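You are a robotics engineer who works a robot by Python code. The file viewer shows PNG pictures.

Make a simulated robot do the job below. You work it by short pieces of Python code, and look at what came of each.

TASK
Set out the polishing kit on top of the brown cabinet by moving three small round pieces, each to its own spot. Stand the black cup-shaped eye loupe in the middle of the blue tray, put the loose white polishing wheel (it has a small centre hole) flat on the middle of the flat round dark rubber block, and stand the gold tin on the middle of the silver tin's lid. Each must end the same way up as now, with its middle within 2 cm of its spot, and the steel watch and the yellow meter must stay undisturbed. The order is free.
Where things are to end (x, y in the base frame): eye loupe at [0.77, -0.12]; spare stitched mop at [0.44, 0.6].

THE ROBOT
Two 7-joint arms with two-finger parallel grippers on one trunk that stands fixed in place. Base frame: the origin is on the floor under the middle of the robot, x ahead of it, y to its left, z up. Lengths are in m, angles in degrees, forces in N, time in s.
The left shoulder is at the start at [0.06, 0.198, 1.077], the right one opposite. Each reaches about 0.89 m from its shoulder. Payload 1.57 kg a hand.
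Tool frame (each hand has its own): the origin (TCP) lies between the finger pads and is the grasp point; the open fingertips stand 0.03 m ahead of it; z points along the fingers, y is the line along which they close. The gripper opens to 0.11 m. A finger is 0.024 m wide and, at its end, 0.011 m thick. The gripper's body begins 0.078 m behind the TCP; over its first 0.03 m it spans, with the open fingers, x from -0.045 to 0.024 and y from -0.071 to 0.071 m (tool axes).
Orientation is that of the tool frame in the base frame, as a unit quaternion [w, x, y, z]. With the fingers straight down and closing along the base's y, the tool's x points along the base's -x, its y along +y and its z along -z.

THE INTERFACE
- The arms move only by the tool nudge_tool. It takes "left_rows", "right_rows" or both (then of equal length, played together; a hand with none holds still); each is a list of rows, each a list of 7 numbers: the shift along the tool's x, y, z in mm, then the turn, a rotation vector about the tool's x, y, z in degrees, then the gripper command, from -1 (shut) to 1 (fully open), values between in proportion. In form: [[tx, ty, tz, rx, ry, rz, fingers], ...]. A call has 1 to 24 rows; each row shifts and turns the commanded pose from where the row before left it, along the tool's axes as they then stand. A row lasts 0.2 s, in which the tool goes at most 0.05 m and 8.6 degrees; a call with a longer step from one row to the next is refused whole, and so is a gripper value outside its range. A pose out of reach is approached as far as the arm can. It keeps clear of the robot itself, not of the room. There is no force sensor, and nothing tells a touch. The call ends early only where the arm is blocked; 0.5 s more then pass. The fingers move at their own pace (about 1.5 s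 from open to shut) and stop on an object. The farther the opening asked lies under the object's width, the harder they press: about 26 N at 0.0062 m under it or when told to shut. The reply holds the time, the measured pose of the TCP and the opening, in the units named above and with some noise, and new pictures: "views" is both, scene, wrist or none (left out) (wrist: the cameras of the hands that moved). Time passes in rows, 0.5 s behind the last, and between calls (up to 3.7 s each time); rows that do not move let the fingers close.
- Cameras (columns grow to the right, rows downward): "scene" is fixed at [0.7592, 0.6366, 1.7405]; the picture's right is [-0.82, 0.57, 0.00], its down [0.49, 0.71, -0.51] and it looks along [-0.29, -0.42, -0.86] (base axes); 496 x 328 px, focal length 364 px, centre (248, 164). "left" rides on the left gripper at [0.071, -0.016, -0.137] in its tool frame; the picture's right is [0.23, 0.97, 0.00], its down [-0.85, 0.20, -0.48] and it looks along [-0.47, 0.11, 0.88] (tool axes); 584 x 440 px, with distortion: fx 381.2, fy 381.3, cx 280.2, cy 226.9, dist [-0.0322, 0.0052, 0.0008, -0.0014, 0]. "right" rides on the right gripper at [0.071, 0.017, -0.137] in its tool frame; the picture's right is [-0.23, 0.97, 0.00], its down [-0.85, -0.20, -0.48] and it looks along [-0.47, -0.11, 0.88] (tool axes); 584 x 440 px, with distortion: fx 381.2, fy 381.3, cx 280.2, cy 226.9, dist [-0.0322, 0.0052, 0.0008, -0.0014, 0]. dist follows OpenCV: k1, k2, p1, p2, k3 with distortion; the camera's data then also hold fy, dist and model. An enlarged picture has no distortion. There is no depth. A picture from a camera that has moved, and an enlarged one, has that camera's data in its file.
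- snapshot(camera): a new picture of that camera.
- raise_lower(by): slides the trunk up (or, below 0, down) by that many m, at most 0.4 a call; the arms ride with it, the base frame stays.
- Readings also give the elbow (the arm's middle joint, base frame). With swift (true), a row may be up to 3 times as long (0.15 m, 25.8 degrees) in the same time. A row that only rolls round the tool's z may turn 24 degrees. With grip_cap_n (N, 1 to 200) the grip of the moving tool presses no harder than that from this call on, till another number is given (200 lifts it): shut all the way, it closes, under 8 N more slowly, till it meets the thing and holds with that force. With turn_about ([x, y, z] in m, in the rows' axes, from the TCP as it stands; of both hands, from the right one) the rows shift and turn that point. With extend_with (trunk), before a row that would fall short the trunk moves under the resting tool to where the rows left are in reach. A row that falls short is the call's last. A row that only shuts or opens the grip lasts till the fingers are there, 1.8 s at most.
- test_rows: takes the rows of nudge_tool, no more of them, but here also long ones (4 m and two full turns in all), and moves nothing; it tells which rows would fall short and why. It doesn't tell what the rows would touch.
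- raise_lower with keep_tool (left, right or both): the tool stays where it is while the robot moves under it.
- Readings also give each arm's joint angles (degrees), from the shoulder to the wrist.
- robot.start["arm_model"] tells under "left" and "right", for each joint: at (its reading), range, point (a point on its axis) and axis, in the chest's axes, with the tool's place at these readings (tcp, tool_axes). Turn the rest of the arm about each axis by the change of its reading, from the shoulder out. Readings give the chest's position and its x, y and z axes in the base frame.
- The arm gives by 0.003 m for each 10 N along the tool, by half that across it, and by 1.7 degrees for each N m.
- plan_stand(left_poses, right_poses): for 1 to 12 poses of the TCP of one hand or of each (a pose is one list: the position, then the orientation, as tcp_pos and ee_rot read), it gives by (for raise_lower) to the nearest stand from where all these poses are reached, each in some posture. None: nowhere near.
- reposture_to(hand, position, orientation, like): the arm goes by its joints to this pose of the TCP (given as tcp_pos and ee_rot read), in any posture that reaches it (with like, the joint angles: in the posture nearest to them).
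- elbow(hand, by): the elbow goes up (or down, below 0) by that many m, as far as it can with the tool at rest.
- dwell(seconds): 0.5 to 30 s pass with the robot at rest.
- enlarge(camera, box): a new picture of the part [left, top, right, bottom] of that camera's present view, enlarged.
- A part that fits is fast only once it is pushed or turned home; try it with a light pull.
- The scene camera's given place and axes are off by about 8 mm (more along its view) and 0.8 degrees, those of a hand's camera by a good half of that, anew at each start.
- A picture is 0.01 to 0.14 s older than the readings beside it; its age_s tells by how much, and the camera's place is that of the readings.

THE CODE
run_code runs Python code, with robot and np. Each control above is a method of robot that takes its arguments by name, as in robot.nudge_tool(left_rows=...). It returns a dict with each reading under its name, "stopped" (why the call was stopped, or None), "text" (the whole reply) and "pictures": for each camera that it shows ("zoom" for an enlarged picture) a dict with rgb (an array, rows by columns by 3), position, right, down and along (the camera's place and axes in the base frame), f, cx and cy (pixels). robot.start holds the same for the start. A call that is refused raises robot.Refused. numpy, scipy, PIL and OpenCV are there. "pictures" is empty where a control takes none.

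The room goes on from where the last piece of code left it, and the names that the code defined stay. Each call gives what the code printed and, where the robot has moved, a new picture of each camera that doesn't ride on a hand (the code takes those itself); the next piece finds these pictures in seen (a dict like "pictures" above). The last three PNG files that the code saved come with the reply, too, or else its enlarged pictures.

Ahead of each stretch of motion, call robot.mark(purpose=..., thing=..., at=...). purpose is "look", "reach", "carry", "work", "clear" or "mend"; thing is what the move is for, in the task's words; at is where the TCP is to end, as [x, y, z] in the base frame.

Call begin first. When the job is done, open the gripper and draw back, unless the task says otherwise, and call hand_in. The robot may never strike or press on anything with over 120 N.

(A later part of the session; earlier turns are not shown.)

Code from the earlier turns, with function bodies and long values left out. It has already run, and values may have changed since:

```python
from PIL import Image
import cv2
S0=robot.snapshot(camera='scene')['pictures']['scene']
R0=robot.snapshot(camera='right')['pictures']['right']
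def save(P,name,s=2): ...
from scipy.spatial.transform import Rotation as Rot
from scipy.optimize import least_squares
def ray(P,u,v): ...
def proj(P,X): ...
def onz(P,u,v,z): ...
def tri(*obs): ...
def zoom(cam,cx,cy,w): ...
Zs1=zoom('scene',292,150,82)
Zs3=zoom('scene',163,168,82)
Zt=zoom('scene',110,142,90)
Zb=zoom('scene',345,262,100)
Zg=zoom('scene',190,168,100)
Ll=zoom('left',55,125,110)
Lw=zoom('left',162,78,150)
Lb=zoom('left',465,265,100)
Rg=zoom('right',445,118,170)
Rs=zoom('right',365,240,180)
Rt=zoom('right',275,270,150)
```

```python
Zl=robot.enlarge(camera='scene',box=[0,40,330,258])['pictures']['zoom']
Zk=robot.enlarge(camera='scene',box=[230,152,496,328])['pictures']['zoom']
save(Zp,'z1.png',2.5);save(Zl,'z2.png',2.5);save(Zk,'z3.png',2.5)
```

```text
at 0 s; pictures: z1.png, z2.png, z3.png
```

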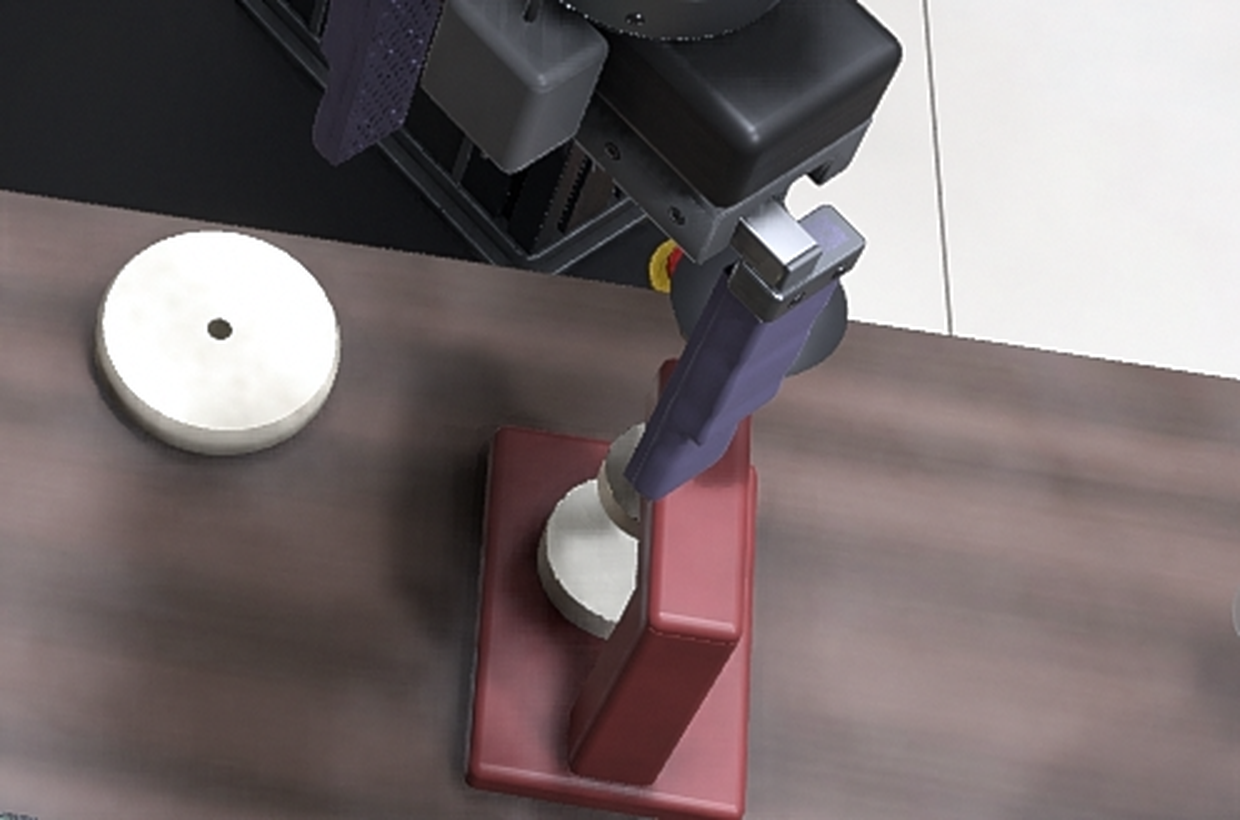

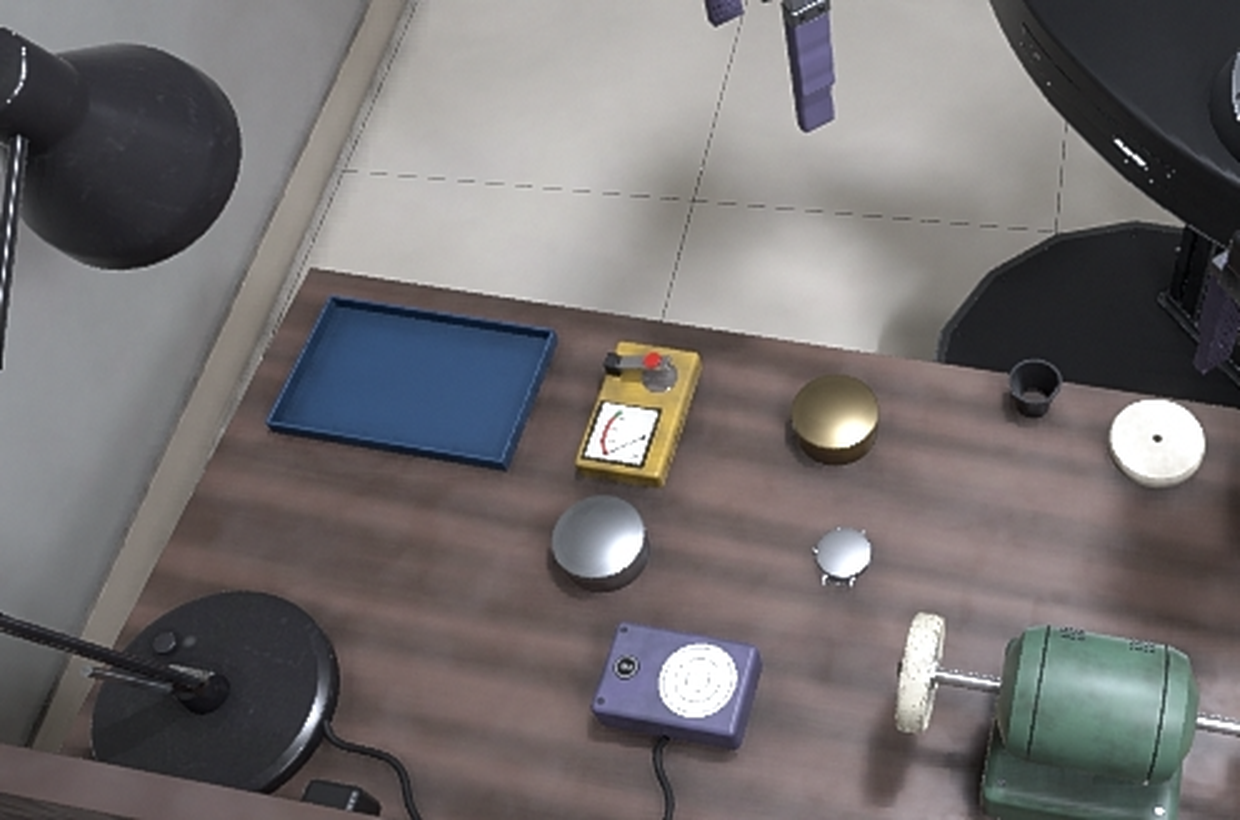

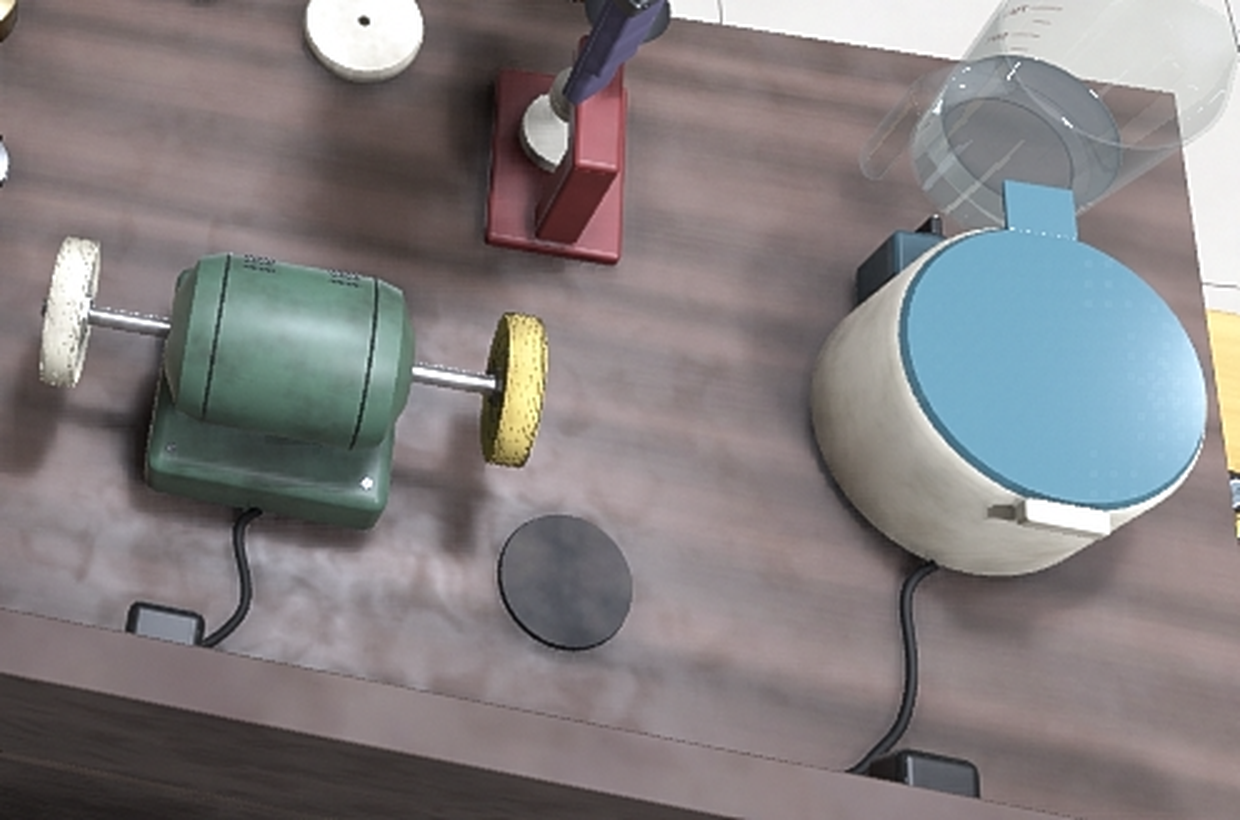

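```python
def corr(P,c):
    R=np.stack([P['right'],P['down'],P['along']],1).astype(float)
    U,_,Vt=np.linalg.svd(R);R=U@Vt
    R2=R@Rot.from_rotvec(np.radians(c[:3])).as_matrix()
    Q=dict(P);Q['position']=np.array(P['position'])+R@c[3:];Q['right'],Q['down'],Q['along']=R2.T
    return Q
# circles: name -> list of (cam,P,scale,pts)
C={
'loupe_top':[('s',Zs1,2,[(297,152),(212,220),(382,226),(297,295)]),('l',Ll,2,[(380,198),(183,375),(730,535),(540,723)])],
'loupe_bot':[('s',Zs1,2,[(290,344)]),('l',Ll,2,[(630,210),(835,410)])],
'wheel_top':[('s',Zs1,2,[(541,402),(840,420),(685,283),(695,536)]),('l',Lw,2,[(540,91),(243,395),(919,490),(630,802)])],
'block_top':[('s',Zb,2,[(543,332),(421,460),(700,487),(578,614)]),('l',Lb,2,[(600,212),(888,440),(686,740),(350,279)])],
'block_bot':[('s',Zb,2,[(575,622),(413,460)]),('l',Lb,2,[(570,169)])],
'gold_top':[('s',Zg,2,[(822,46),(701,150),(930,140),(812,241)]),('r',Rg,2,[(425,194),(144,470),(595,375),(315,647)])],
'gold_bot':[('s',Zg,2,[(812,286)]),('r',Rg,2,[(345,178),(113,410)])],
'silver_top':[('s',Zg,2,[(205,365),(69,487),(315,460),(180,583)]),('r',Rs,2,[(955,513),(756,685),(1106,620)])],
'silver_bot':[('s',Zg,2,[(200,619),(327,510)]),('r',Rs,2,[(900,442),(727,600)])],
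'watch_top':[('s',Zg,2,[(840,451),(766,517),(909,513),(835,580)]),('r',Rg,2,[(985,477),(822,625),(1075,568),(912,718)])],
}
PT={
'pivot':[('s',Zg,2,(311,212)),('s',Zs3,2,(597,186)),('r',Rs,2,(572,405))],
'mc1':[('s',Zg,2,(359,138)),('r',Rs,2,(481,312))],
'mc2':[('s',Zg,2,(144,266)),('r',Rs,2,(551,626))],
'tray_t':[('s',Zt,2,(908,169)),('r',Rt,2,(444,358))],
'tray_b':[('s',Zt,2,(922,198)),('r',Rt,2,(446,308))],
'hole':[('s',Zs1,2,(689.5,407)),('l',Lw,2,(583.5,466))],
'tile':[('s',Zl,2.5,(694,201)),('r',R0,2,(370,272))],
}
EDGE=[('s',Zs1,2,(0,168)),('s',Zs1,2,(992,316)),('s',Zt,2,(992,108)),('s',Zt,2,(280,1)),('l',Ll,2,(0,478)),('l',Ll,2,(597,0)),('l',Lw,2,(0,285)),('r',Rt,2,(410,0)),('r',Rt,2,(0,620))]
init=dict(zt=0.82,loupe=[.358,.194,.86,.02,.015],wheel=[.307,.279,.845,.036],block=[.44,.6,.83,.037],gold=[.497,.117,.845,.034,.033],silver=[.66,.11,.845,.035,.034],watch=[.553,.214,.83,.02],
 pivot=[.62,.05,.84],mc1=[.6,.05,.84],mc2=[.66,.05,.84],tray_t=[.634,-.085,.835],tray_b=[.634,-.085,.82],hole=[.307,.279,.845],tile=[.3,-.6,0],edge=[0.85,0.37],s=[0]*6,l=[0]*6,r=[0]*6)
def pack(d): return np.concatenate([np.atleast_1d(np.array(v,float)) for v in d.values()])
def unpack(x):
    o={};i=0
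    for k,v in init.items():
        n=np.size(v);o[k]=x[i:i+n] if n>1 else x[i];i+=n
    return o
def px(pt,s): return (pt[0]/s,pt[1]/s)
def circ(o,name):
    n,w=name.split('_');v=o[n]
    return (v[:2],v[2],v[3]) if w=='top' else (v[:2],o['zt'],v[-1])
EXTRA=[]
def res(x,verbose=False):
    o=unpack(x);R=[]
    for name,obs in C.items():
        c,z,r=circ(o,name)
        for cam,P,s,pts in obs:
            Q=corr(P,o[cam]);e=[]
            for p in pts:
                X=onz(Q,*px(p,s),z);e.append((np.linalg.norm(X[:2]-c)-r))
            if verbose:print(name,cam,np.round(np.array(e)*1000,1))
            R+=list(np.array(e)/0.0005)
    for name,obs in PT.items():
        for cam,P,s,p in obs:
            Q=corr(P,o[cam]);oo,d=ray(Q,*px(p,s));v=o[name]-oo;e=v-d*(v@d)
            if verbose:print(name,cam,np.round(e*1000,1))
            R+=list(e/(0.0006 if name!='tile' else 0.003))
    for cam,P,s,p in EDGE:
        X=onz(corr(P,o[cam]),*px(p,s),o['zt']);e=X[0]*np.cos(o['edge'][0])+X[1]*np.sin(o['edge'][0])-o['edge'][1]
        if verbose:print('edge',cam,round(e*1000,1))
        R.append(e/0.001)
    R+=[(o['tray_b'][2]-o['zt'])/0.0005,o['tile'][2]/0.001]+list((o['tray_b'][:2]-o['tray_t'][:2])/0.0005)+list((o['hole']-o['wheel'][:3])/0.0003)
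    R+=list((o['block'][:2]-[.44,.6])/0.004)
    Q=corr(Zt,o['s']);tc=np.mean([onz(Q,*px(p,2),o['tray_t'][2]) for p in [(251,69),(908,169),(757,556),(63,443)]],0)
    if verbose:print('tray centre',tc)
    R+=list((tc[:2]-[.77,-.12])/0.004)
    R+=list(o['s'][:3]/0.5)+list(o['s'][3:]/[.005,.005,.009])
    for k in 'lr':R+=list(o[k][:3]/0.3)+list(o[k][3:]/[.003,.003,.004])
    for f in EXTRA:R+=list(f(o))
    return np.array(R)
def solve(verbose=True):
    global O
    s=least_squares(res,pack(init),x_scale='jac',loss='soft_l1',f_scale=2);O=unpack(s.x);sd=unpack(np.sqrt(np.diag(np.linalg.inv(s.jac.T@s.jac))))
    if verbose:res(s.x,True)
    for k in O:print(k,np.round(O[k],4),'+-',np.round(sd[k],4))
    print('cost',s.cost)
solve()
```

```text
loupe_top s [-0.  -0.   0.  -0.1]
loupe_top l [ 0.   0.   0.1 -0. ]
loupe_bot s [0.2]
loupe_bot l [ 0.  -0.2]
wheel_top s [ 0.2  0.4 -0.3 -0.2]
wheel_top l [-0.1  0.1 -0.1 -0. ]
block_top s [ 0.1 -0.1  0.1 -0.2]
block_top l [ 0.1  0.3 -0.3 -0.1]
block_bot s [0.2 0.2]
block_bot l [-0.4]
gold_top s [-0.5 -0.1 -0.1 -0.1]
gold_top r [ 0.  -0.1  0.3  0.5]
gold_bot s [-0.5]
gold_bot r [0.3 0.2]
silver_top s [-0.2  0.4  0.3  0. ]
silver_top r [ 0.  -0.6 -0. ]
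silver_bot s [-0.3 -0.2]
silver_bot r [0.2 0.4]
watch_top s [0.1 0.1 0.2 0.1]
watch_top r [-0.1 -0.2 -0.2  0. ]
pivot s [-0.1  0.  -0. ]
pivot s [ 0.  0. -0.]
pivot r [ 0. -0.  0.]
mc1 s [-0.  0. -0.]
mc1 r [ 0. -0.  0.]
mc2 s [-0.2  0.2 -0.1]
mc2 r [ 0.2 -0.2  0.1]
tray_t s [ 0.1 -0.4  0.3]
tray_t r [-0.3 -0.  -0.2]
tray_b s [ 0.3 -0.1  0.1]
tray_b r [-0.1  0.5 -0.2]
hole s [-0.   0.1 -0. ]
hole l [-0.   0.1 -0. ]
tile s [ 266.4  198.6 -237.7]
tile r [-30.2 -19.6   0.7]
edge s 0.7
edge s -0.4
edge s 0.4
edge s 1.1
edge l 0.4
edge l 0.1
edge l -0.1
edge r -0.8
edge r -1.5
tray centre [ 0.7729 -0.1268  0.8025]
zt 0.7867 +- 0.0052
loupe [0.3656 0.1804 0.8211 0.021  0.014 ] +- [0.0026 0.0025 0.0051 0.0002 0.0006]
wheel [0.3103 0.2696 0.8017 0.0363] +- [0.0027 0.0024 0.0052 0.0003]
block [0.4384 0.603  0.7953 0.0352] +- [0.0026 0.003  0.0052 0.0003]
gold [0.5104 0.1104 0.8185 0.0344 0.0325] +- [0.0023 0.0026 0.0049 0.0003 0.0005]
silver [0.716  0.1008 0.8177 0.0348 0.0326] +- [0.0027 0.003  0.0051 0.0003 0.0005]
watch [0.5676 0.2089 0.7969 0.0206] +- [0.0023 0.0026 0.0051 0.0002]
pivot [0.6458 0.04   0.8108] +- [0.0026 0.0031 0.0051]
mc1 [0.6214 0.026  0.8116] +- [0.0025 0.0031 0.0051]
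mc2 [0.6956 0.0287 0.8117] +- [0.0027 0.0032 0.0051]
tray_t [ 0.6565 -0.1013  0.8025] +- [0.0028 0.0038 0.0051]
tray_b [ 0.6564 -0.1016  0.7867] +- [0.0028 0.0038 0.0052]
hole [0.3103 0.2696 0.8017] +- [0.0027 0.0024 0.0052]
tile [ 0.6035 -0.4212  0.0007] +- [0.0261 0.0168 0.0011]
edge [0.7786 0.3614] +- [0.0047 0.003 ]
s [-1.5407 -0.9392  0.3847  0.0007 -0.0127  0.0035] +- [0.3139 0.2353 0.219  0.0043 0.0062 0.0053]
l [ 0.2188  0.0607  0.2147  0.003  -0.0066  0.0073] +- [0.2768 0.2131 0.23   0.0025 0.0034 0.004 ]
r [ 0.2793 -1.2973 -0.2195  0.0023  0.0024  0.0092] +- [0.2642 0.4013 0.2132 0.0029 0.0026 0.004 ]
cost 515.9691912100554
at 0 s; pictures: none, as the robot has not moved
```

```python
print(onz(R0,185,136,0), onz(Zl,694/2.5,201/2.5,0), onz(S0,492/2.5,72/2.5,0), onz(Ll,36,143.5,0), onz(Zl,1056/2.5,231/2.5,0))
PT.pop('tile'); 
_res=res
init['tile']=[0,0,0]
EXTRA.append(lambda o:o['tile'][:2]/0.01)
solve()
```

```text
[ 0.6419 -0.3765  0.    ] [ 0.2152 -0.852   0.    ] [-0.1521 -1.3268  0.    ] [ 0.6582 -0.389   0.    ] [-0.2421 -0.4591  0.    ]
loupe_top s [ 0.1 -0.1 -0.   0.1]
loupe_top l [ 0.   0.1 -0.  -0.1]
loupe_bot s [0.2]
loupe_bot l [-0.1 -0.1]
wheel_top s [0.2 0.4 0.  0. ]
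wheel_top l [-0.2 -0.1 -0.1 -0.2]
block_top s [ 0.  -0.2 -0.1 -0.2]
block_top l [ 0.1  0.1 -0.1 -0. ]
block_bot s [0.2 0.2]
block_bot l [-0.1]
gold_top s [-0.  -0.3 -0.1  0. ]
gold_top r [0.  0.1 0.  0.2]
gold_bot s [-0.1]
gold_bot r [ 0.1 -0. ]
silver_top s [-0.1  0.   0.3  0.3]
silver_top r [-0.3 -0.2 -0. ]
silver_bot s [-0.4  0. ]
silver_bot r [0.1 0.3]
watch_top s [ 0.1  0.1 -0.1  0.1]
watch_top r [ 0.1 -0.1 -0.1 -0.1]
pivot s [-0. -0.  0.]
pivot s [ 0.1 -0.  -0. ]
pivot r [-0.  0. -0.]
mc1 s [-0.1  0.  -0. ]
mc1 r [ 0.1 -0.   0. ]
mc2 s [-0.1  0.1 -0.1]
mc2 r [ 0.1 -0.1  0.1]
tray_t s [-0.2  0.1 -0. ]
tray_t r [-0.1 -0.3  0. ]
tray_b s [ 0.1  0.2 -0.2]
tray_b r [ 0.1 -0.   0.1]
hole s [-0.   0.1 -0. ]
hole l [-0.  0. -0.]
edge s 0.4
edge s -0.7
edge s -0.1
edge s 0.5
edge l 0.1
edge l 0.3
edge l 0.3
edge r -0.4
edge r -0.5
tray centre [ 0.7688 -0.1181  0.8183]
zt 0.8032 +- 0.0036
loupe [0.366  0.1819 0.8364 0.0208 0.0141] +- [0.0021 0.0021 0.0036 0.0002 0.0006]
wheel [0.3114 0.2703 0.8181 0.0359] +- [0.0022 0.002  0.0037 0.0003]
block [0.4386 0.5998 0.8112 0.0347] +- [0.0023 0.0027 0.0036 0.0003]
gold [0.5094 0.1133 0.8325 0.0341 0.0326] +- [0.002  0.002  0.0035 0.0003 0.0005]
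silver [0.7128 0.1062 0.8325 0.0343 0.0325] +- [0.0024 0.0022 0.0035 0.0003 0.0005]
watch [0.5657 0.2118 0.8119 0.0204] +- [0.002  0.002  0.0036 0.0002]
pivot [0.6434 0.0451 0.8255] +- [0.0023 0.0023 0.0036]
mc1 [0.6193 0.0309 0.8262] +- [0.0023 0.0023 0.0036]
mc2 [0.6927 0.0345 0.8266] +- [0.0024 0.0023 0.0036]
tray_t [ 0.6539 -0.0938  0.8183] +- [0.0025 0.0027 0.0036]
tray_b [ 0.6537 -0.0939  0.8033] +- [0.0025 0.0027 0.0036]
hole [0.3114 0.2703 0.8181] +- [0.0022 0.002  0.0037]
tile [-0.  0. -0.] +- [0.01  0.01  0.001]
edge [0.7834 0.3625] +- [0.0042 0.0025]
s [-0.5298 -0.6675  0.0752 -0.0029 -0.      0.0034] +- [0.2182 0.2315 0.1941 0.0043 0.004  0.0046]
l [ 0.0453  0.0157  0.2911  0.0022 -0.0003 -0.0022] +- [0.2509 0.2055 0.2227 0.0023 0.0024 0.0029]
r [-0.2836 -0.1355 -0.1964 -0.0015  0.0019  0.0032] +- [0.2549 0.242  0.2019 0.0024 0.0024 0.0028]
cost 7.982293846375058
at 0 s; pictures: none, as the robot has not moved
```

```python
Rtile=zoom('right',185,136,100); Lp=zoom('left',345,100,260); Lq=zoom('left',400,290,360)
save(Rtile,'z1.png');save(Lp,'z2.png');save(Lq,'z3.png')
```

```text
at 0 s; pictures: z1.png, z2.png, z3.png
```

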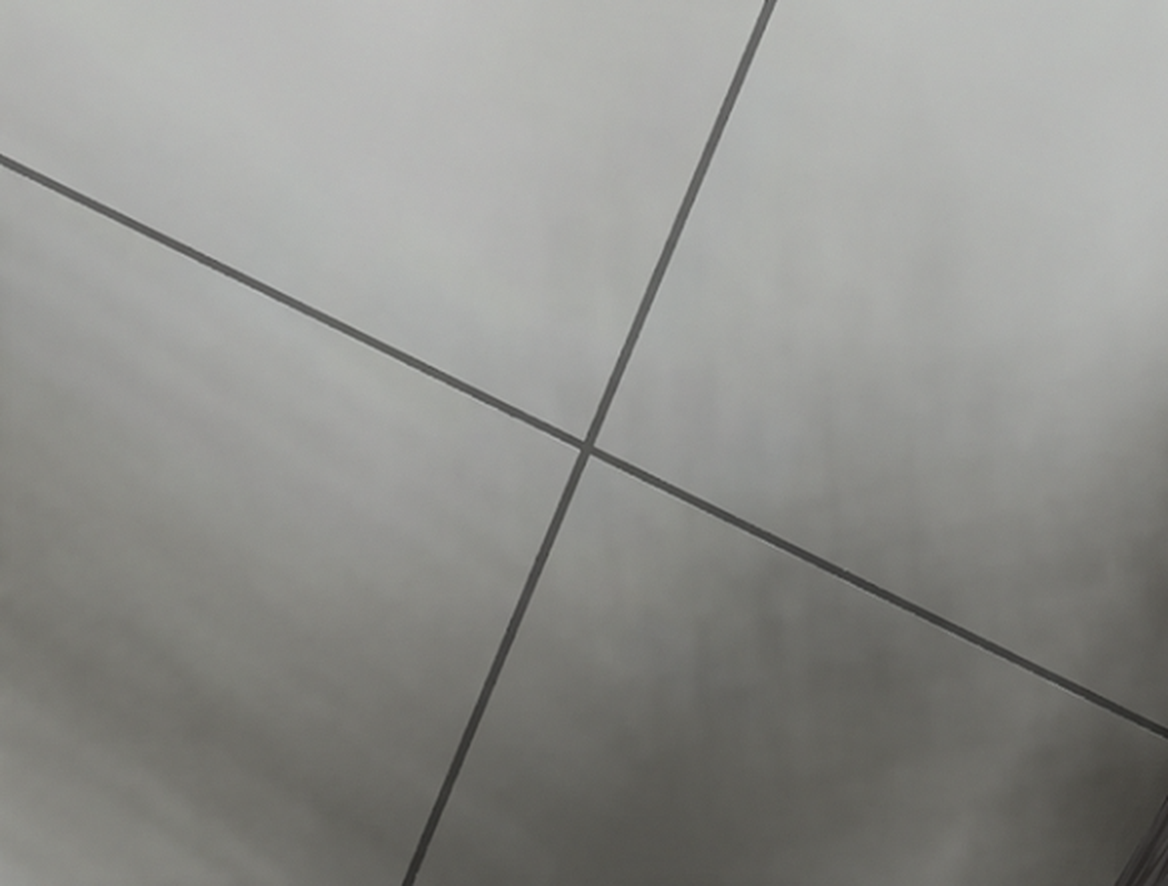

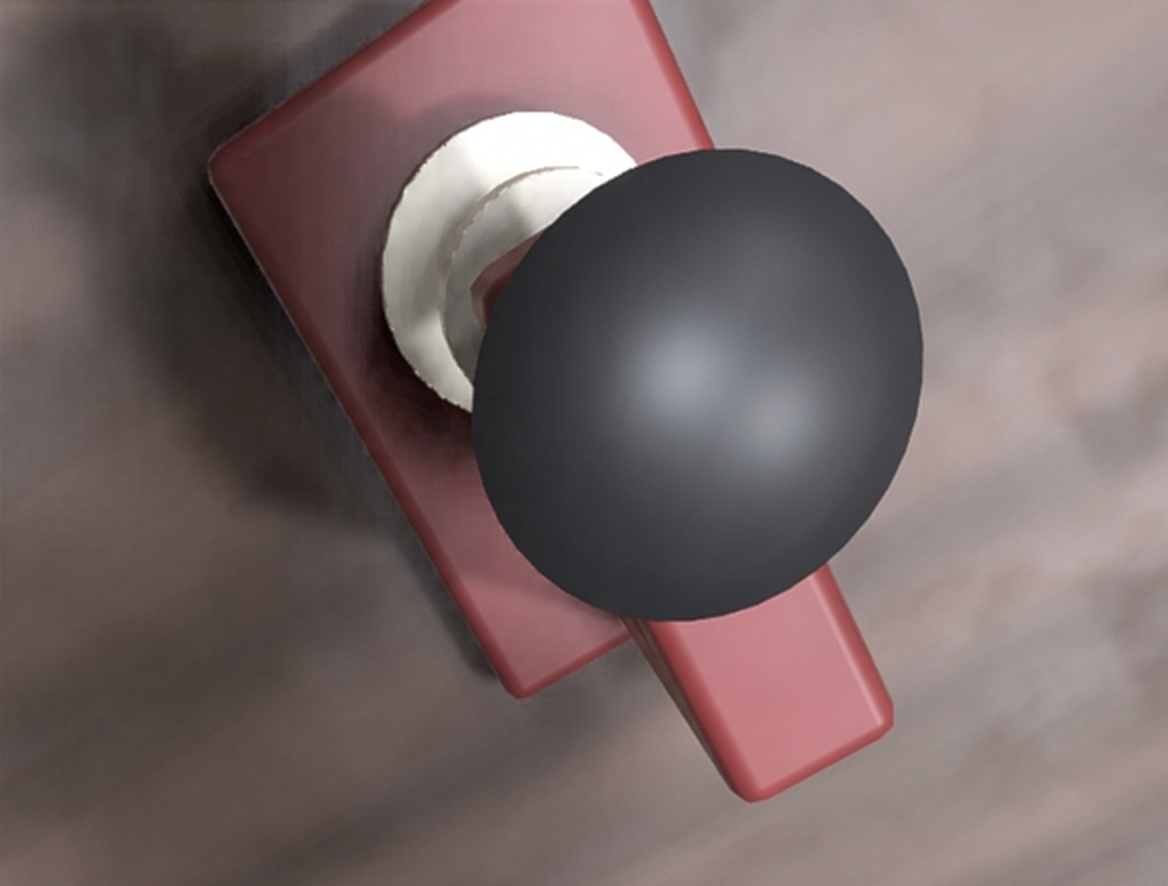

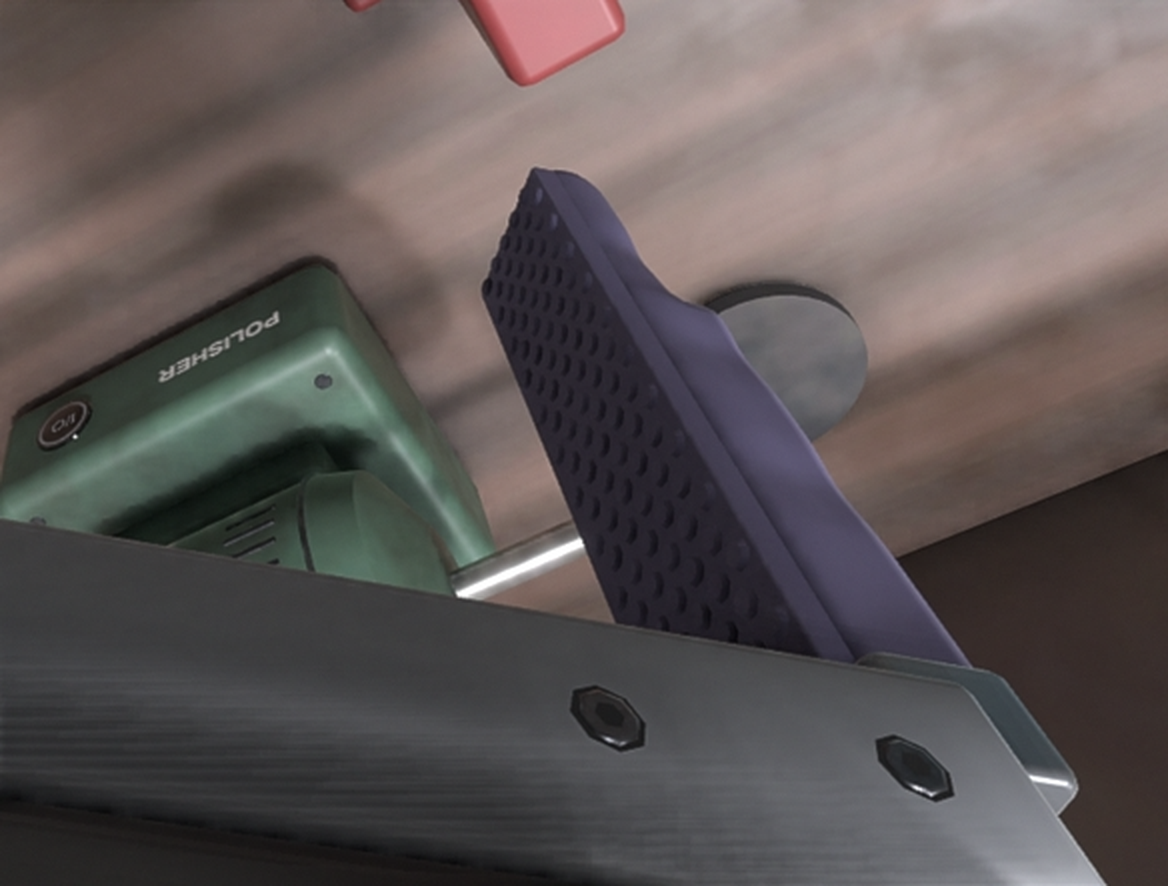

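```python
EXTRA.clear()
PT['tile']=[('l',Ll,2,(72,287)),('r',Rtile,2,(588,448))]; init['tile']=[.65,-.38,0]
solve(False)
cs=lambda P:corr(P,O['s']); cl=lambda P:corr(P,O['l']); cr=lambda P:corr(P,O['r'])
zt=O['zt']
print('press top corner1',tri((cs(Zp),652/2.5,632/2.5),(cl(Lp),752/2,797/2)))
print('press top corner2',tri((cs(Zp),738/2.5,638/2.5),(cl(Lp),890/2,722/2)))
print('press base c',tri((cs(Zp),470/2.5,778/2.5),(cl(Lp),520/2,692/2)),tri((cs(Zp),497/2.5,430/2.5),(cl(Lp),213/2,162/2)))
X,e=tri((cs(Zp),759/2.5,303/2.5),(cl(Lp),697/2,385/2));print('ball',X,e, 'r',88/2.5/Zp['f']*((X-Zp['position'])@Zp['along']))
X,e=tri((cs(Zk),413/2.5,373/2.5),(cl(Lq),452/2,585/2));print('shaft root',X,e); zs=X[2]
for n,p in dict(yc=(517,388),y1=(524,314),y2=(505,466),wc=(70,312),w1=(80,238),w2=(60,387),m1=(200,258),m2=(390,440)).items(): print(n,onz(cs(Zk),p[0]/2.5,p[1]/2.5,zs))
a=onz(cl(Lq),450,278,zt);b=onz(cl(Lq),584,226,zt);print('board foot',a,b)
n=np.array([np.cos(O['edge'][0]),np.sin(O['edge'][0]),0]);print(a@n,b@n,'block',O['block'][:2]@n[:2])
for z in [.85,.9,.95,1.0,1.05]: print(z,onz(cs(Zk),0,607/2.5,z)@n,onz(cs(Zk),850/2.5,772/2.5,z)@n,onz(cs(Zk),0,675/2.5,z)@n)
print('lamp base',onz(cs(Zl),205/2.5,692/2.5,zt+.03))
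for z in [1.05,1.1,1.15,1.2,1.25,1.3]: 
    X=onz(cs(Zl),128/2.5,155/2.5,z);print('lamp head',X,113/2.5/Zl['f']*((X-Zl['position'])@Zl['along']))
print('kettle',onz(cs(Zk),812/2.5,395/2.5,zt),onz(cs(Zk),990/2.5,575/2.5,zt))
print('purple',[onz(cs(Zl),u/2.5,v/2.5,zt+.03) for u,v in [(622,624),(762,648),(740,735),(592,712)]])
```

```text
zt 0.803 +- 0.0034
loupe [0.3659 0.1819 0.8362 0.0208 0.0141] +- [0.0021 0.0021 0.0034 0.0002 0.0006]
wheel [0.3113 0.2703 0.8179 0.0359] +- [0.0022 0.002  0.0034 0.0003]
block [0.4386 0.5999 0.811  0.0347] +- [0.0022 0.0026 0.0034 0.0003]
gold [0.5094 0.1133 0.8323 0.0341 0.0326] +- [0.002  0.002  0.0033 0.0002 0.0005]
silver [0.7128 0.1061 0.8323 0.0343 0.0325] +- [0.0023 0.0021 0.0033 0.0003 0.0004]
watch [0.5657 0.2117 0.8117 0.0204] +- [0.002  0.002  0.0033 0.0002]
pivot [0.6434 0.045  0.8253] +- [0.0023 0.0022 0.0034]
mc1 [0.6193 0.0309 0.826 ] +- [0.0022 0.0022 0.0034]
mc2 [0.6927 0.0344 0.8264] +- [0.0024 0.0023 0.0034]
tray_t [ 0.6539 -0.0939  0.8182] +- [0.0025 0.0026 0.0035]
tray_b [ 0.6538 -0.0941  0.8031] +- [0.0025 0.0026 0.0035]
hole [0.3113 0.2703 0.8179] +- [0.0022 0.002  0.0035]
tile [ 0.6511 -0.3849  0.    ] +- [0.0053 0.005  0.001 ]
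edge [0.7833 0.3625] +- [0.0041 0.0024]
s [-0.5322 -0.6741  0.0807 -0.0027  0.      0.0032] +- [0.2174 0.2283 0.1911 0.0043 0.0039 0.0044]
l [ 0.044   0.0327  0.2994  0.0021 -0.0004 -0.0021] +- [0.2091 0.1713 0.207  0.0022 0.0023 0.0028]
r [-0.279  -0.1603 -0.2014 -0.0014  0.0019  0.0032] +- [0.2339 0.2065 0.1995 0.0023 0.0023 0.0028]
cost 8.001183522866054
press top corner1 (array([0.3223, 0.4443, 0.9115]), [0.0001150653531297629, 0.00011506535312968833])
press top corner2 (array([0.3062, 0.4589, 0.9138]), [4.259858670966538e-05, 4.2598586709626975e-05])
press base c (array([0.3432, 0.4266, 0.8097]), [0.00045653092175148907, 0.00045653092175146755]) (array([0.2609, 0.3442, 0.8111]), [0.0006478716936171439, 0.0006478716936171157])
ball [0.2639 0.4021 0.9664] [0.00011913739660374904, 0.00011913739660383817] r 0.02299050252587654
shaft root [0.4662 0.4806 0.9048] [0.0017277745058990606, 0.0017277745058987815]
yc [0.4271 0.518  0.9048]
y1 [0.3975 0.49   0.9048]
y2 [0.4587 0.5449 0.9048]
wc [0.591  0.3555 0.9048]
w1 [0.5632 0.3238 0.9048]
w2 [0.6179 0.3862 0.9048]
m1 [0.5173 0.3694 0.9048]
m2 [0.4972 0.5025 0.9048]
board foot [0.5061 0.6929 0.803 ] [0.4389 0.7629 0.803 ]
0.8475334985276242 0.8493178304811777 block 0.7340853225092295
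0.85 0.8117478700088746 0.8111269223778661 0.8439918793191808
0.9 0.8215670977423551 0.8209811244085388 0.851994993248581
0.95 0.8313863254758357 0.8308353264392115 0.8599981071779812
1.0 0.8412055532093163 0.8406895284698843 0.8680012211073815
1.05 0.8510247809427968 0.850543730500557 0.8760043350367818
lamp base [0.9975 0.0594 0.833 ]
lamp head [ 0.8528 -0.2042  1.05  ] 0.07588405786869296
lamp head [ 0.8461 -0.1433  1.1   ] 0.07038625829475299
lamp head [ 0.8394 -0.0824  1.15  ] 0.06488845872081306
lamp head [ 0.8327 -0.0215  1.2   ] 0.05939065914687309
lamp head [0.826  0.0395 1.25  ] 0.053892859572933126
lamp head [0.8193 0.1004 1.3   ] 0.048395059998993156
kettle [0.2516 0.6014 0.803 ] [0.247 0.726 0.803]
purple [array([0.7319, 0.1796, 0.833 ]), array([0.6586, 0.2525, 0.833 ]), array([0.7038, 0.299 , 0.833 ]), array([0.7801, 0.2266, 0.833 ])]
at 0 s; pictures: none, as the robot has not moved
```

```python
FL1=zoom('left',145,180,100);FL2=zoom('left',395,230,100);FR1=zoom('right',170,220,100);FR2=zoom('right',425,162,100)
def side(a,b,name,s=1.5):
    h=min(a['rgb'].shape[0],b['rgb'].shape[0]); save(np.concatenate([a['rgb'][:h],b['rgb'][:h]],1),name,s)
def mk(P,pts,col=(0,255,0)):
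    Q=dict(P);im=np.ascontiguousarray(P['rgb'].copy())
    for u,v in pts: cv2.circle(im,(int(round(u)),int(round(v))),2,col,-1)
    Q['rgb']=im;return Q
def qR(q): return Rot.from_quat([q[1],q[2],q[3],q[0]])
st=robot.start
def tips(h,P,st=st):
    R=qR(st[h+'_ee_rot']);p=np.array(st[h+'_tcp_pos']);g=st[h+'_finger_gap']
    return proj(P,[p+R.apply([sx*.012,sy*g/2,.03]) for sx in(-1,1) for sy in(-1,1)])
side(mk(FL1,tips('left',FL1)),mk(FL2,tips('left',FL2)),'z1.png',1)
side(mk(FR1,tips('right',FR1)),mk(FR2,tips('right',FR2)),'z2.png',1)
print(FL1['rgb'].shape,FL2['rgb'].shape,FR1['rgb'].shape,FR2['rgb'].shape)
```

```text
(443, 584, 3) (443, 584, 3) (443, 584, 3) (443, 584, 3)
at 0 s; pictures: z1.png, z2.png
```

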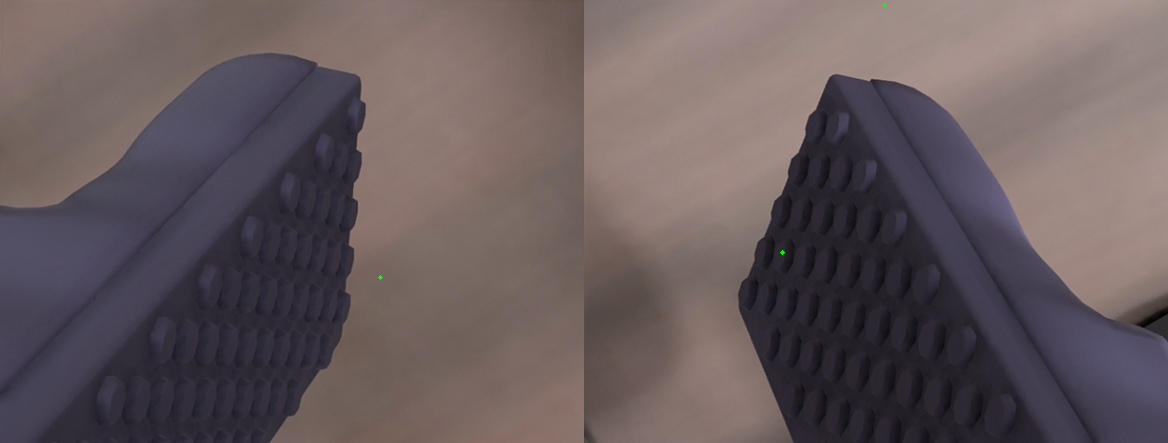

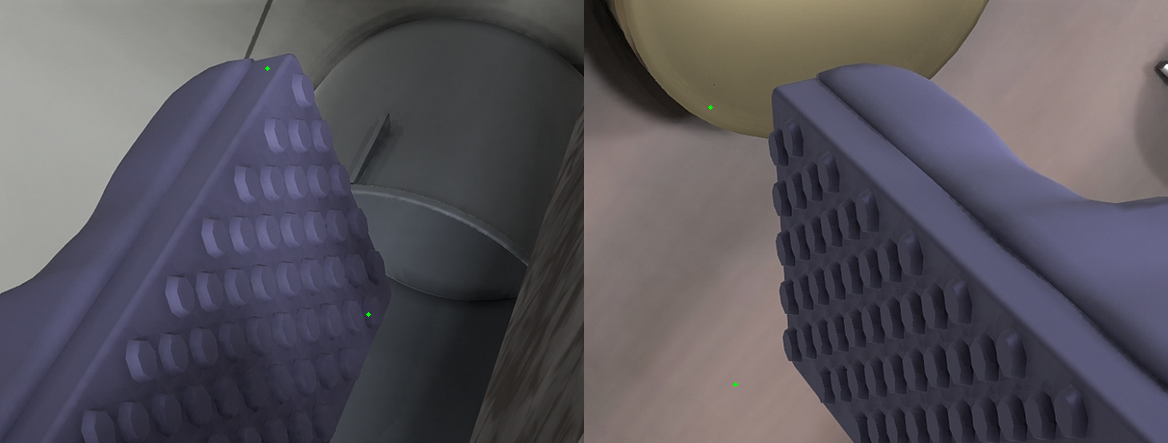

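```python
init['fing']=[0.0115,0.0007,0.03]
FT=[('l','left',FL1,(1,-1),(360,75),.0003),('l','left',FL1,(-1,-1),(341,325),.001),('l','left',FL2,(1,1),(249,73),.0003),('l','left',FL2,(-1,1),(157,308),.0005),
    ('r','right',FR1,(1,-1),(292,53),.0003),('r','right',FR1,(-1,-1),(390,295),.0005),('r','right',FR2,(1,1),(189,87),.0003),('r','right',FR2,(-1,1),(206,355),.001)]
def fres(o,verbose=False):
    R=[];w,dy,zt_=o['fing']
    for c,h,P,(sx,sy),p,sg in FT:
        X=np.array(st[h+'_tcp_pos'])+qR(st[h+'_ee_rot']).apply([sx*w,sy*(0.055+dy),zt_])
        oo,d=ray(corr(P,o[c]),*p);v=X-oo;e=v-d*(v@d);R+=list(e/sg)
        if verbose:print(h,sx,sy,np.round(e*1000,1))
    return R+[(w-.0115)/.001,(dy-.0007)/.0007,(zt_-.03)/.001]
EXTRA[:]=[fres]
solve(False);fres(O,True)

R0m=Rot.from_matrix(np.diag([-1.,1,-1]))
def ori(h,th): return Rot.from_euler('z',h,degrees=True)*Rot.from_euler('y',-th,degrees=True)*R0m
def quat(R): x,y,z,w=R.as_quat();return [w,x,y,z]
def pose(p,h,th): return list(map(float,p))+quat(ori(h,th))
for nm,hand,p,h,ths in [('tray','right',[.77,-.12,.85],6,(20,25,30,35)),('silver','right',[.713,.106,.87],25,(20,25,30,35)),('silver','left',[.713,.106,.87],-8,(10,15,20,25)),('block','left',[.4386,.6,.846],112,(0,)),('loupe','right',[.366,.182,.85],45,(30,35))]:
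    for th in ths:
        r=robot.plan_stand(**{hand+'_poses':[pose(p,h,th)]});print(nm,hand,th,r['text'][:200].replace('\n',' | '))
```

```text
zt 0.7994 +- 0.0021
loupe [0.3627 0.1811 0.8325 0.021  0.0143] +- [0.001  0.0009 0.0021 0.0002 0.0005]
wheel [0.3075 0.27   0.8142 0.0361] +- [0.001  0.0007 0.0022 0.0002]
block [0.435  0.6019 0.8072 0.035 ] +- [0.0012 0.0011 0.0021 0.0002]
gold [0.5076 0.113  0.8296 0.0343 0.0325] +- [0.0011 0.0008 0.0021 0.0002 0.0004]
silver [0.7121 0.106  0.829  0.0345 0.0326] +- [0.0015 0.0011 0.0021 0.0002 0.0004]
watch [0.5641 0.212  0.8089 0.0205] +- [0.0013 0.0009 0.0021 0.0002]
pivot [0.6424 0.0445 0.8221] +- [0.0014 0.0011 0.0022]
mc1 [0.6182 0.0303 0.8229] +- [0.0014 0.0011 0.0022]
mc2 [0.692  0.0339 0.8231] +- [0.0016 0.0011 0.0022]
tray_t [ 0.6532 -0.0951  0.8147] +- [0.0016 0.0013 0.0023]
tray_b [ 0.653  -0.0953  0.7995] +- [0.0016 0.0013 0.0021]
hole [0.3075 0.27   0.8142] +- [0.001  0.0007 0.0022]
tile [ 0.6472 -0.3844  0.    ] +- [0.0042 0.0044 0.001 ]
edge [0.7866 0.3591] +- [0.0023 0.0012]
s [-0.5597 -0.585  -0.0656 -0.0026 -0.0002  0.0005] +- [0.2033 0.1941 0.107  0.0037 0.0038 0.0026]
l [ 0.0543  0.0519  0.1862  0.0035 -0.0048 -0.0029] +- [0.207  0.1572 0.1328 0.0006 0.0008 0.0019]
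r [-0.1196 -0.1525 -0.2421 -0.0027  0.001   0.0033] +- [0.1827 0.1946 0.129  0.0007 0.0008 0.0019]
fing [0.0115 0.0005 0.0298] +- [0.0002 0.0006 0.001 ]
cost 11.487307384615367
left 1 -1 [-0. -0. -0.]
left -1 -1 [0.9 0.1 0.5]
left 1 1 [-0.   0.1  0. ]
left -1 1 [-0.3 -0.1 -0.2]
right 1 -1 [-0.1  0.  -0. ]
right -1 -1 [-0.1 -0.1 -0. ]
right 1 1 [0.1 0.  0. ]
right -1 1 [0.5 0.1 0.3]
tray right 20 by: None
tray right 25 by: 0.0
tray right 30 by: 0.0
tray right 35 by: 0.0
silver right 20 by: None
silver right 25 by: None
silver right 30 by: 0.0
silver right 35 by: 0.0
silver left 10 by: None
silver left 15 by: 0.0
silver left 20 by: 0.0
silver left 25 by: 0.0
block left 0 by: 0.0
loupe right 30 by: 0.0
loupe right 35 by: 0.0
at 0 s; pictures: scene
```

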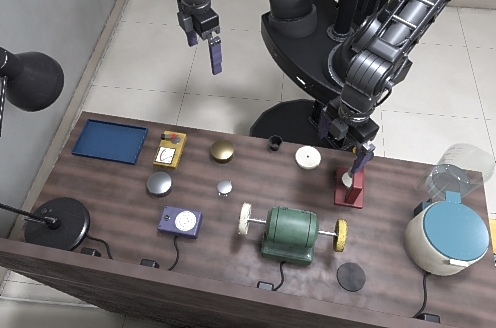

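```python
from math import comb
ST=dict(robot.start)
def upd(r):
    for k,v in r.items():
        if k not in('pictures','text'):ST[k]=v
    return r
def cur(h): return np.array(ST[h+'_tcp_pos'],float),qR(ST[h+'_ee_rot'])
def hl(R):
    z=R.apply([0,0,1]);y=R.apply([0,1,0]);h=np.degrees(np.arctan2(-y[0],y[1]))
    return h,np.degrees(np.arctan2(z[0]*np.cos(np.radians(h))+z[1]*np.sin(np.radians(h)),-z[2]))
def bez(cp,u):
    cp=np.array(cp,float);n=len(cp)-1
    return sum(comb(n,i)*((1-u)**(n-i)*u**i)[:,None]*cp[i] for i in range(n+1))
def sm(x): x=np.clip(x,0,1);return x*x*(3-2*x)
def g2c(gap): return float(np.clip(gap/0.055-1,-1,1))
def path(p0,R0,cps,h1,th1,g0,g1=None,rot=(0,1),gr=(0,1),vmax=.04,wmax=7.,acc=.012,n=None):
    """Bezier from p0 by cps; heading/lean blended over the share rot of the length. returns poses, grips"""
    u=np.linspace(0,1,600);P=bez([p0]+list(cps),u)
    s=np.r_[0,np.cumsum(np.linalg.norm(np.diff(P,axis=0),axis=1))];L=s[-1];f=s/L
    h0,t0=hl(R0);E=R0*ori(h0,t0).inv();w=sm((f-rot[0])/(rot[1]-rot[0]))
    Rf=lambda w_:Rot.from_rotvec(E.as_rotvec()*(1-w_))*ori(h0+(h1-h0)*w_,t0+(th1-t0)*w_)
    ang=np.hypot(h1-h0,th1-t0)
    ds=np.diff(s);dq=np.maximum(ds,np.diff(w)*ang*vmax/wmax);q=np.r_[0,np.cumsum(dq)];Q=q[-1];qm=(q[1:]+q[:-1])/2
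    v=np.minimum(vmax,np.sqrt(2*acc*np.minimum(qm,(Q-qm)*0.6)));T=np.r_[0,np.cumsum(dq/v)]
    N=n or int(np.ceil(T[-1]));tt=np.linspace(0,T[-1],N+1)[1:]
    ps=np.stack([np.interp(tt,T,P[:,i]) for i in range(3)],1);ws=np.interp(tt,T,w);fs=np.interp(tt,T,f)
    g1=g0 if g1 is None else g1
    gs=[g0+(g1-g0)*float(np.clip((x-gr[0])/(gr[1]-gr[0]),0,1)) for x in fs]
    return [(p,Rf(w_),g) for p,w_,g in zip(ps,ws,gs)]
def torows(p,R,seq):
    rows=[]
    for p1,R1,g in seq:
        rows.append([*map(float,R.inv().apply(p1-p)*1000),*map(float,np.degrees((R.inv()*R1).as_rotvec())),float(g)]);p,R=p1,R1
    return rows
def show(seq):
    for p,R,g in seq:print(np.round(p,4),np.round(hl(R),1),round(g,2))
def hv(h): return np.array([np.cos(np.radians(h)),np.sin(np.radians(h)),0])
UP=np.array([0,0,1.])
def go(hand,seq,**kw):
    p,R=cur(hand);r=upd(robot.nudge_tool(**{hand+'_rows':torows(p,R,seq)},**kw))
    p,R=cur(hand);print('stopped',r['stopped'],'t',r['t'],'pos',p,'err mm',np.round((p-seq[-1][0])*1000,1),'h,lean',np.round(hl(R),2),'rot err',np.round(np.degrees((R*seq[-1][1].inv()).as_rotvec()),2),'gap',r[hand+'_finger_gap'],'\n joints',r[hand+'_joint angles'],'elbow',r[hand+'_elbow'],'chest',r['chest position'])
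    return r
TH=35;HG=30
Gp=np.r_[O['gold'][:2],0.836]-0.009*hv(HG)
Gpre=Gp+0.075*UP-0.03*hv(HG)
p,R=cur('right')
s1=path(p,R,[p+[0,0.02,-0.03],Gpre+0.07*UP-0.028*hv(HG),Gpre],HG,TH,1.0);show(s1)
print(robot.test_rows(right_rows=torows(p,R,s1))['text'])
Sp=np.r_[O['silver'][:2],0.8655]-0.009*hv(25)
Lp_=np.r_[O['loupe'][:2],0.842]-0.007*hv(45);Tp=np.array([.769,-.119,.845])-0.007*hv(8)
key=[(Gpre,ori(HG,TH),1),(Gp,ori(HG,TH),1),(Gp+.07*UP,ori(HG,TH),1),(Sp+.04*UP,ori(25,TH),1),(Sp,ori(25,TH),1),(Sp+.07*UP,ori(25,TH),1),(Lp_+.08*UP,ori(45,TH),1),(Lp_,ori(45,TH),1),(Lp_+.08*UP,ori(45,TH),1),(Tp+.08*UP,ori(8,TH),1),(Tp,ori(8,TH),1)]
print(robot.test_rows(right_rows=torows(p,R,key))['text'])
```

```text
[ 0.4617 -0.0098  1.0896] [0.1 0.1] 1.0
[0.461  0.0007 1.0753] [1.  1.2] 1.0
[0.4598 0.0166 1.0541] [4.2 4.9] 1.0
[0.4589 0.0315 1.0336] [ 8.5 10. ] 1.0
[0.4587 0.0441 1.0153] [13.  15.1] 1.0
[0.4591 0.0556 0.9973] [17.4 20.3] 1.0
[0.4603 0.0665 0.9786] [21.7 25.3] 1.0
[0.4623 0.076  0.9604] [25.3 29.5] 1.0
[0.4656 0.0843 0.9414] [28.1 32.8] 1.0
[0.4695 0.09   0.925 ] [29.6 34.5] 1.0
[0.4726 0.0927 0.9149] [30. 35.] 1.0
[0.4738 0.0935 0.911 ] [30. 35.] 1.0
every row is in reach
every row is in reach
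at 0 s; pictures: scene
```

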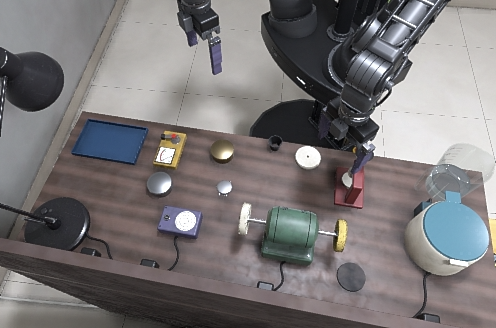

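```python
robot.mark(purpose='reach',thing='gold tin',at=list(map(float,Gp)))
r=go('right',s1)
R1=robot.snapshot(camera='right')['pictures']['right']
def ring(c,z,r,n=72): a=np.linspace(0,2*np.pi,n,endpoint=False);return np.stack([c[0]+r*np.cos(a),c[1]+r*np.sin(a),np.full(n,z)],1)
def overlay(P,cam,name,names=None,s=2,extra=[]):
    Q=corr(P,O[cam]);im=np.array(Image.fromarray(P['rgb']).resize((int(P['rgb'].shape[1]*s),int(P['rgb'].shape[0]*s)),Image.LANCZOS))
    for c,z,r_ in [circ(O,n) for n in (C if names is None else names)]+extra:
        X=ring(c,z,r_)
        if ((X-Q['position'])@Q['along']).min()<0.03:continue
        for u,v in proj(Q,X):
            if abs(u)<3000 and abs(v)<3000:cv2.circle(im,(int(round(u*s)),int(round(v*s))),1,(0,255,0),-1)
    Image.fromarray(im).save(name)
overlay(R1,'r','z1.png')
uv=proj(cr(R1),[*O['gold'][:2],0.815])[0];print(uv)
Rg2=zoom('right',uv[0],max(uv[1],76),200);save(Rg2,'z2.png')
```

```text
stopped None t 3.5 pos [0.4729 0.0934 0.9103] err mm [-0.9 -0.1 -0.7] h,lean [29.8  34.84] rot err [ 0.03  0.2  -0.2 ] gap 0.1101 
 joints [-61.0, 34.3, -26.3, 123.9, -67.1, 5.8, 72.4] elbow [0.1706, -0.1211, 1.3529] chest [0.0005, 0.0012, 1.076]
[279.9283 109.7567]
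at 4 s; pictures: scene, z1.png, z2.png
```

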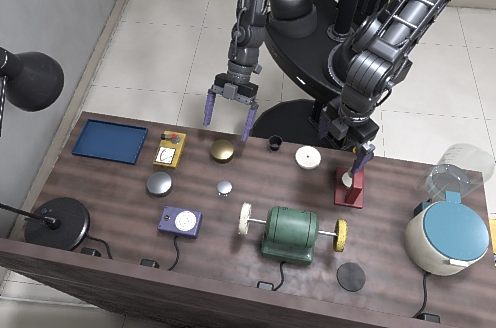

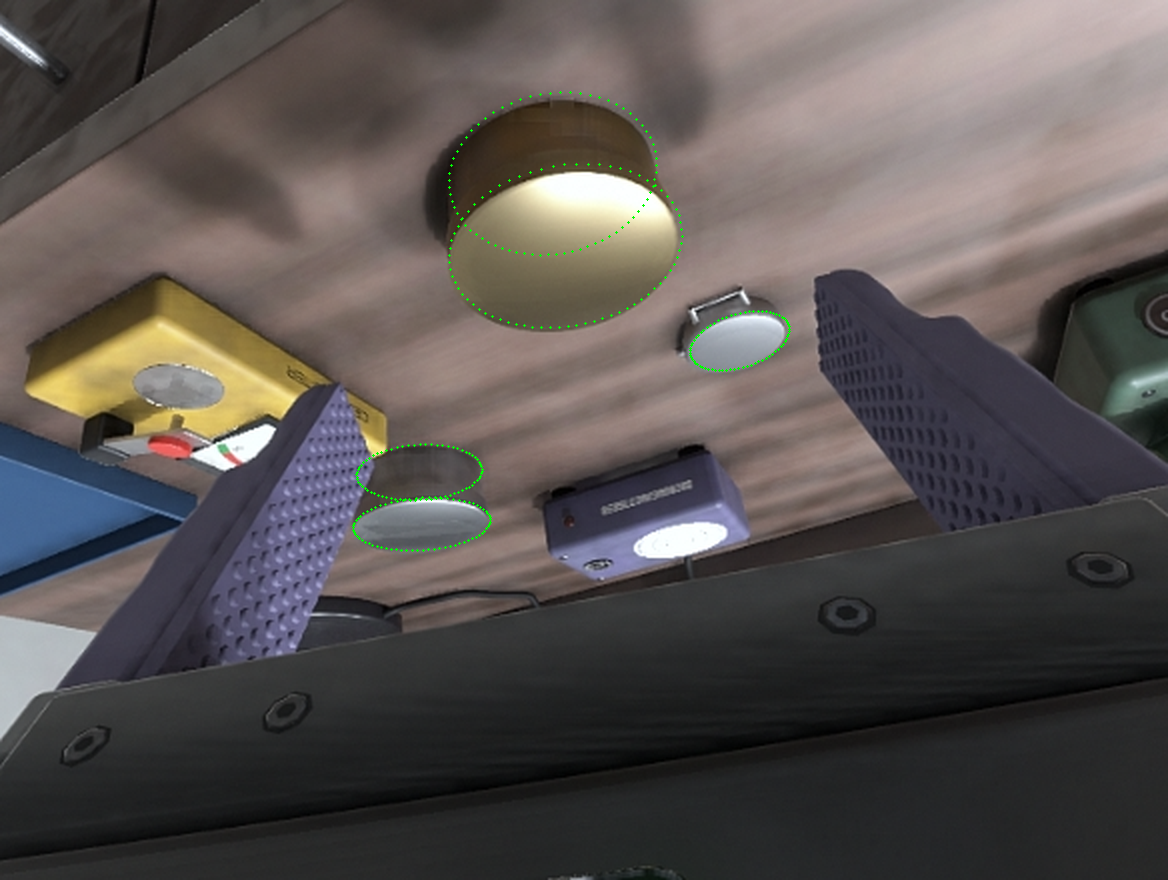

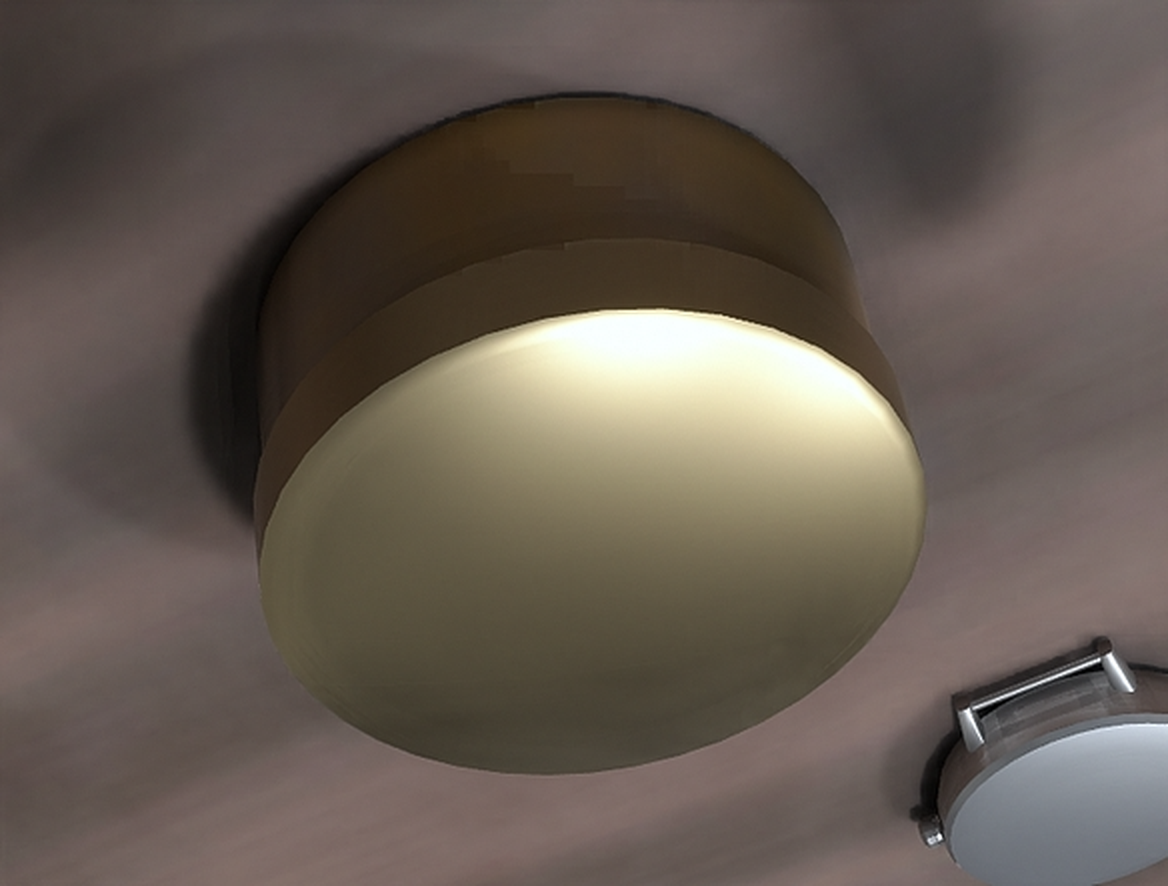

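```python
Rs2=zoom('right',212,248,100);Rw2=zoom('right',367,166,100)
save(Rs2,'z1.png');save(Rw2,'z2.png')
```

```text
at 4 s; pictures: z1.png, z2.png
```

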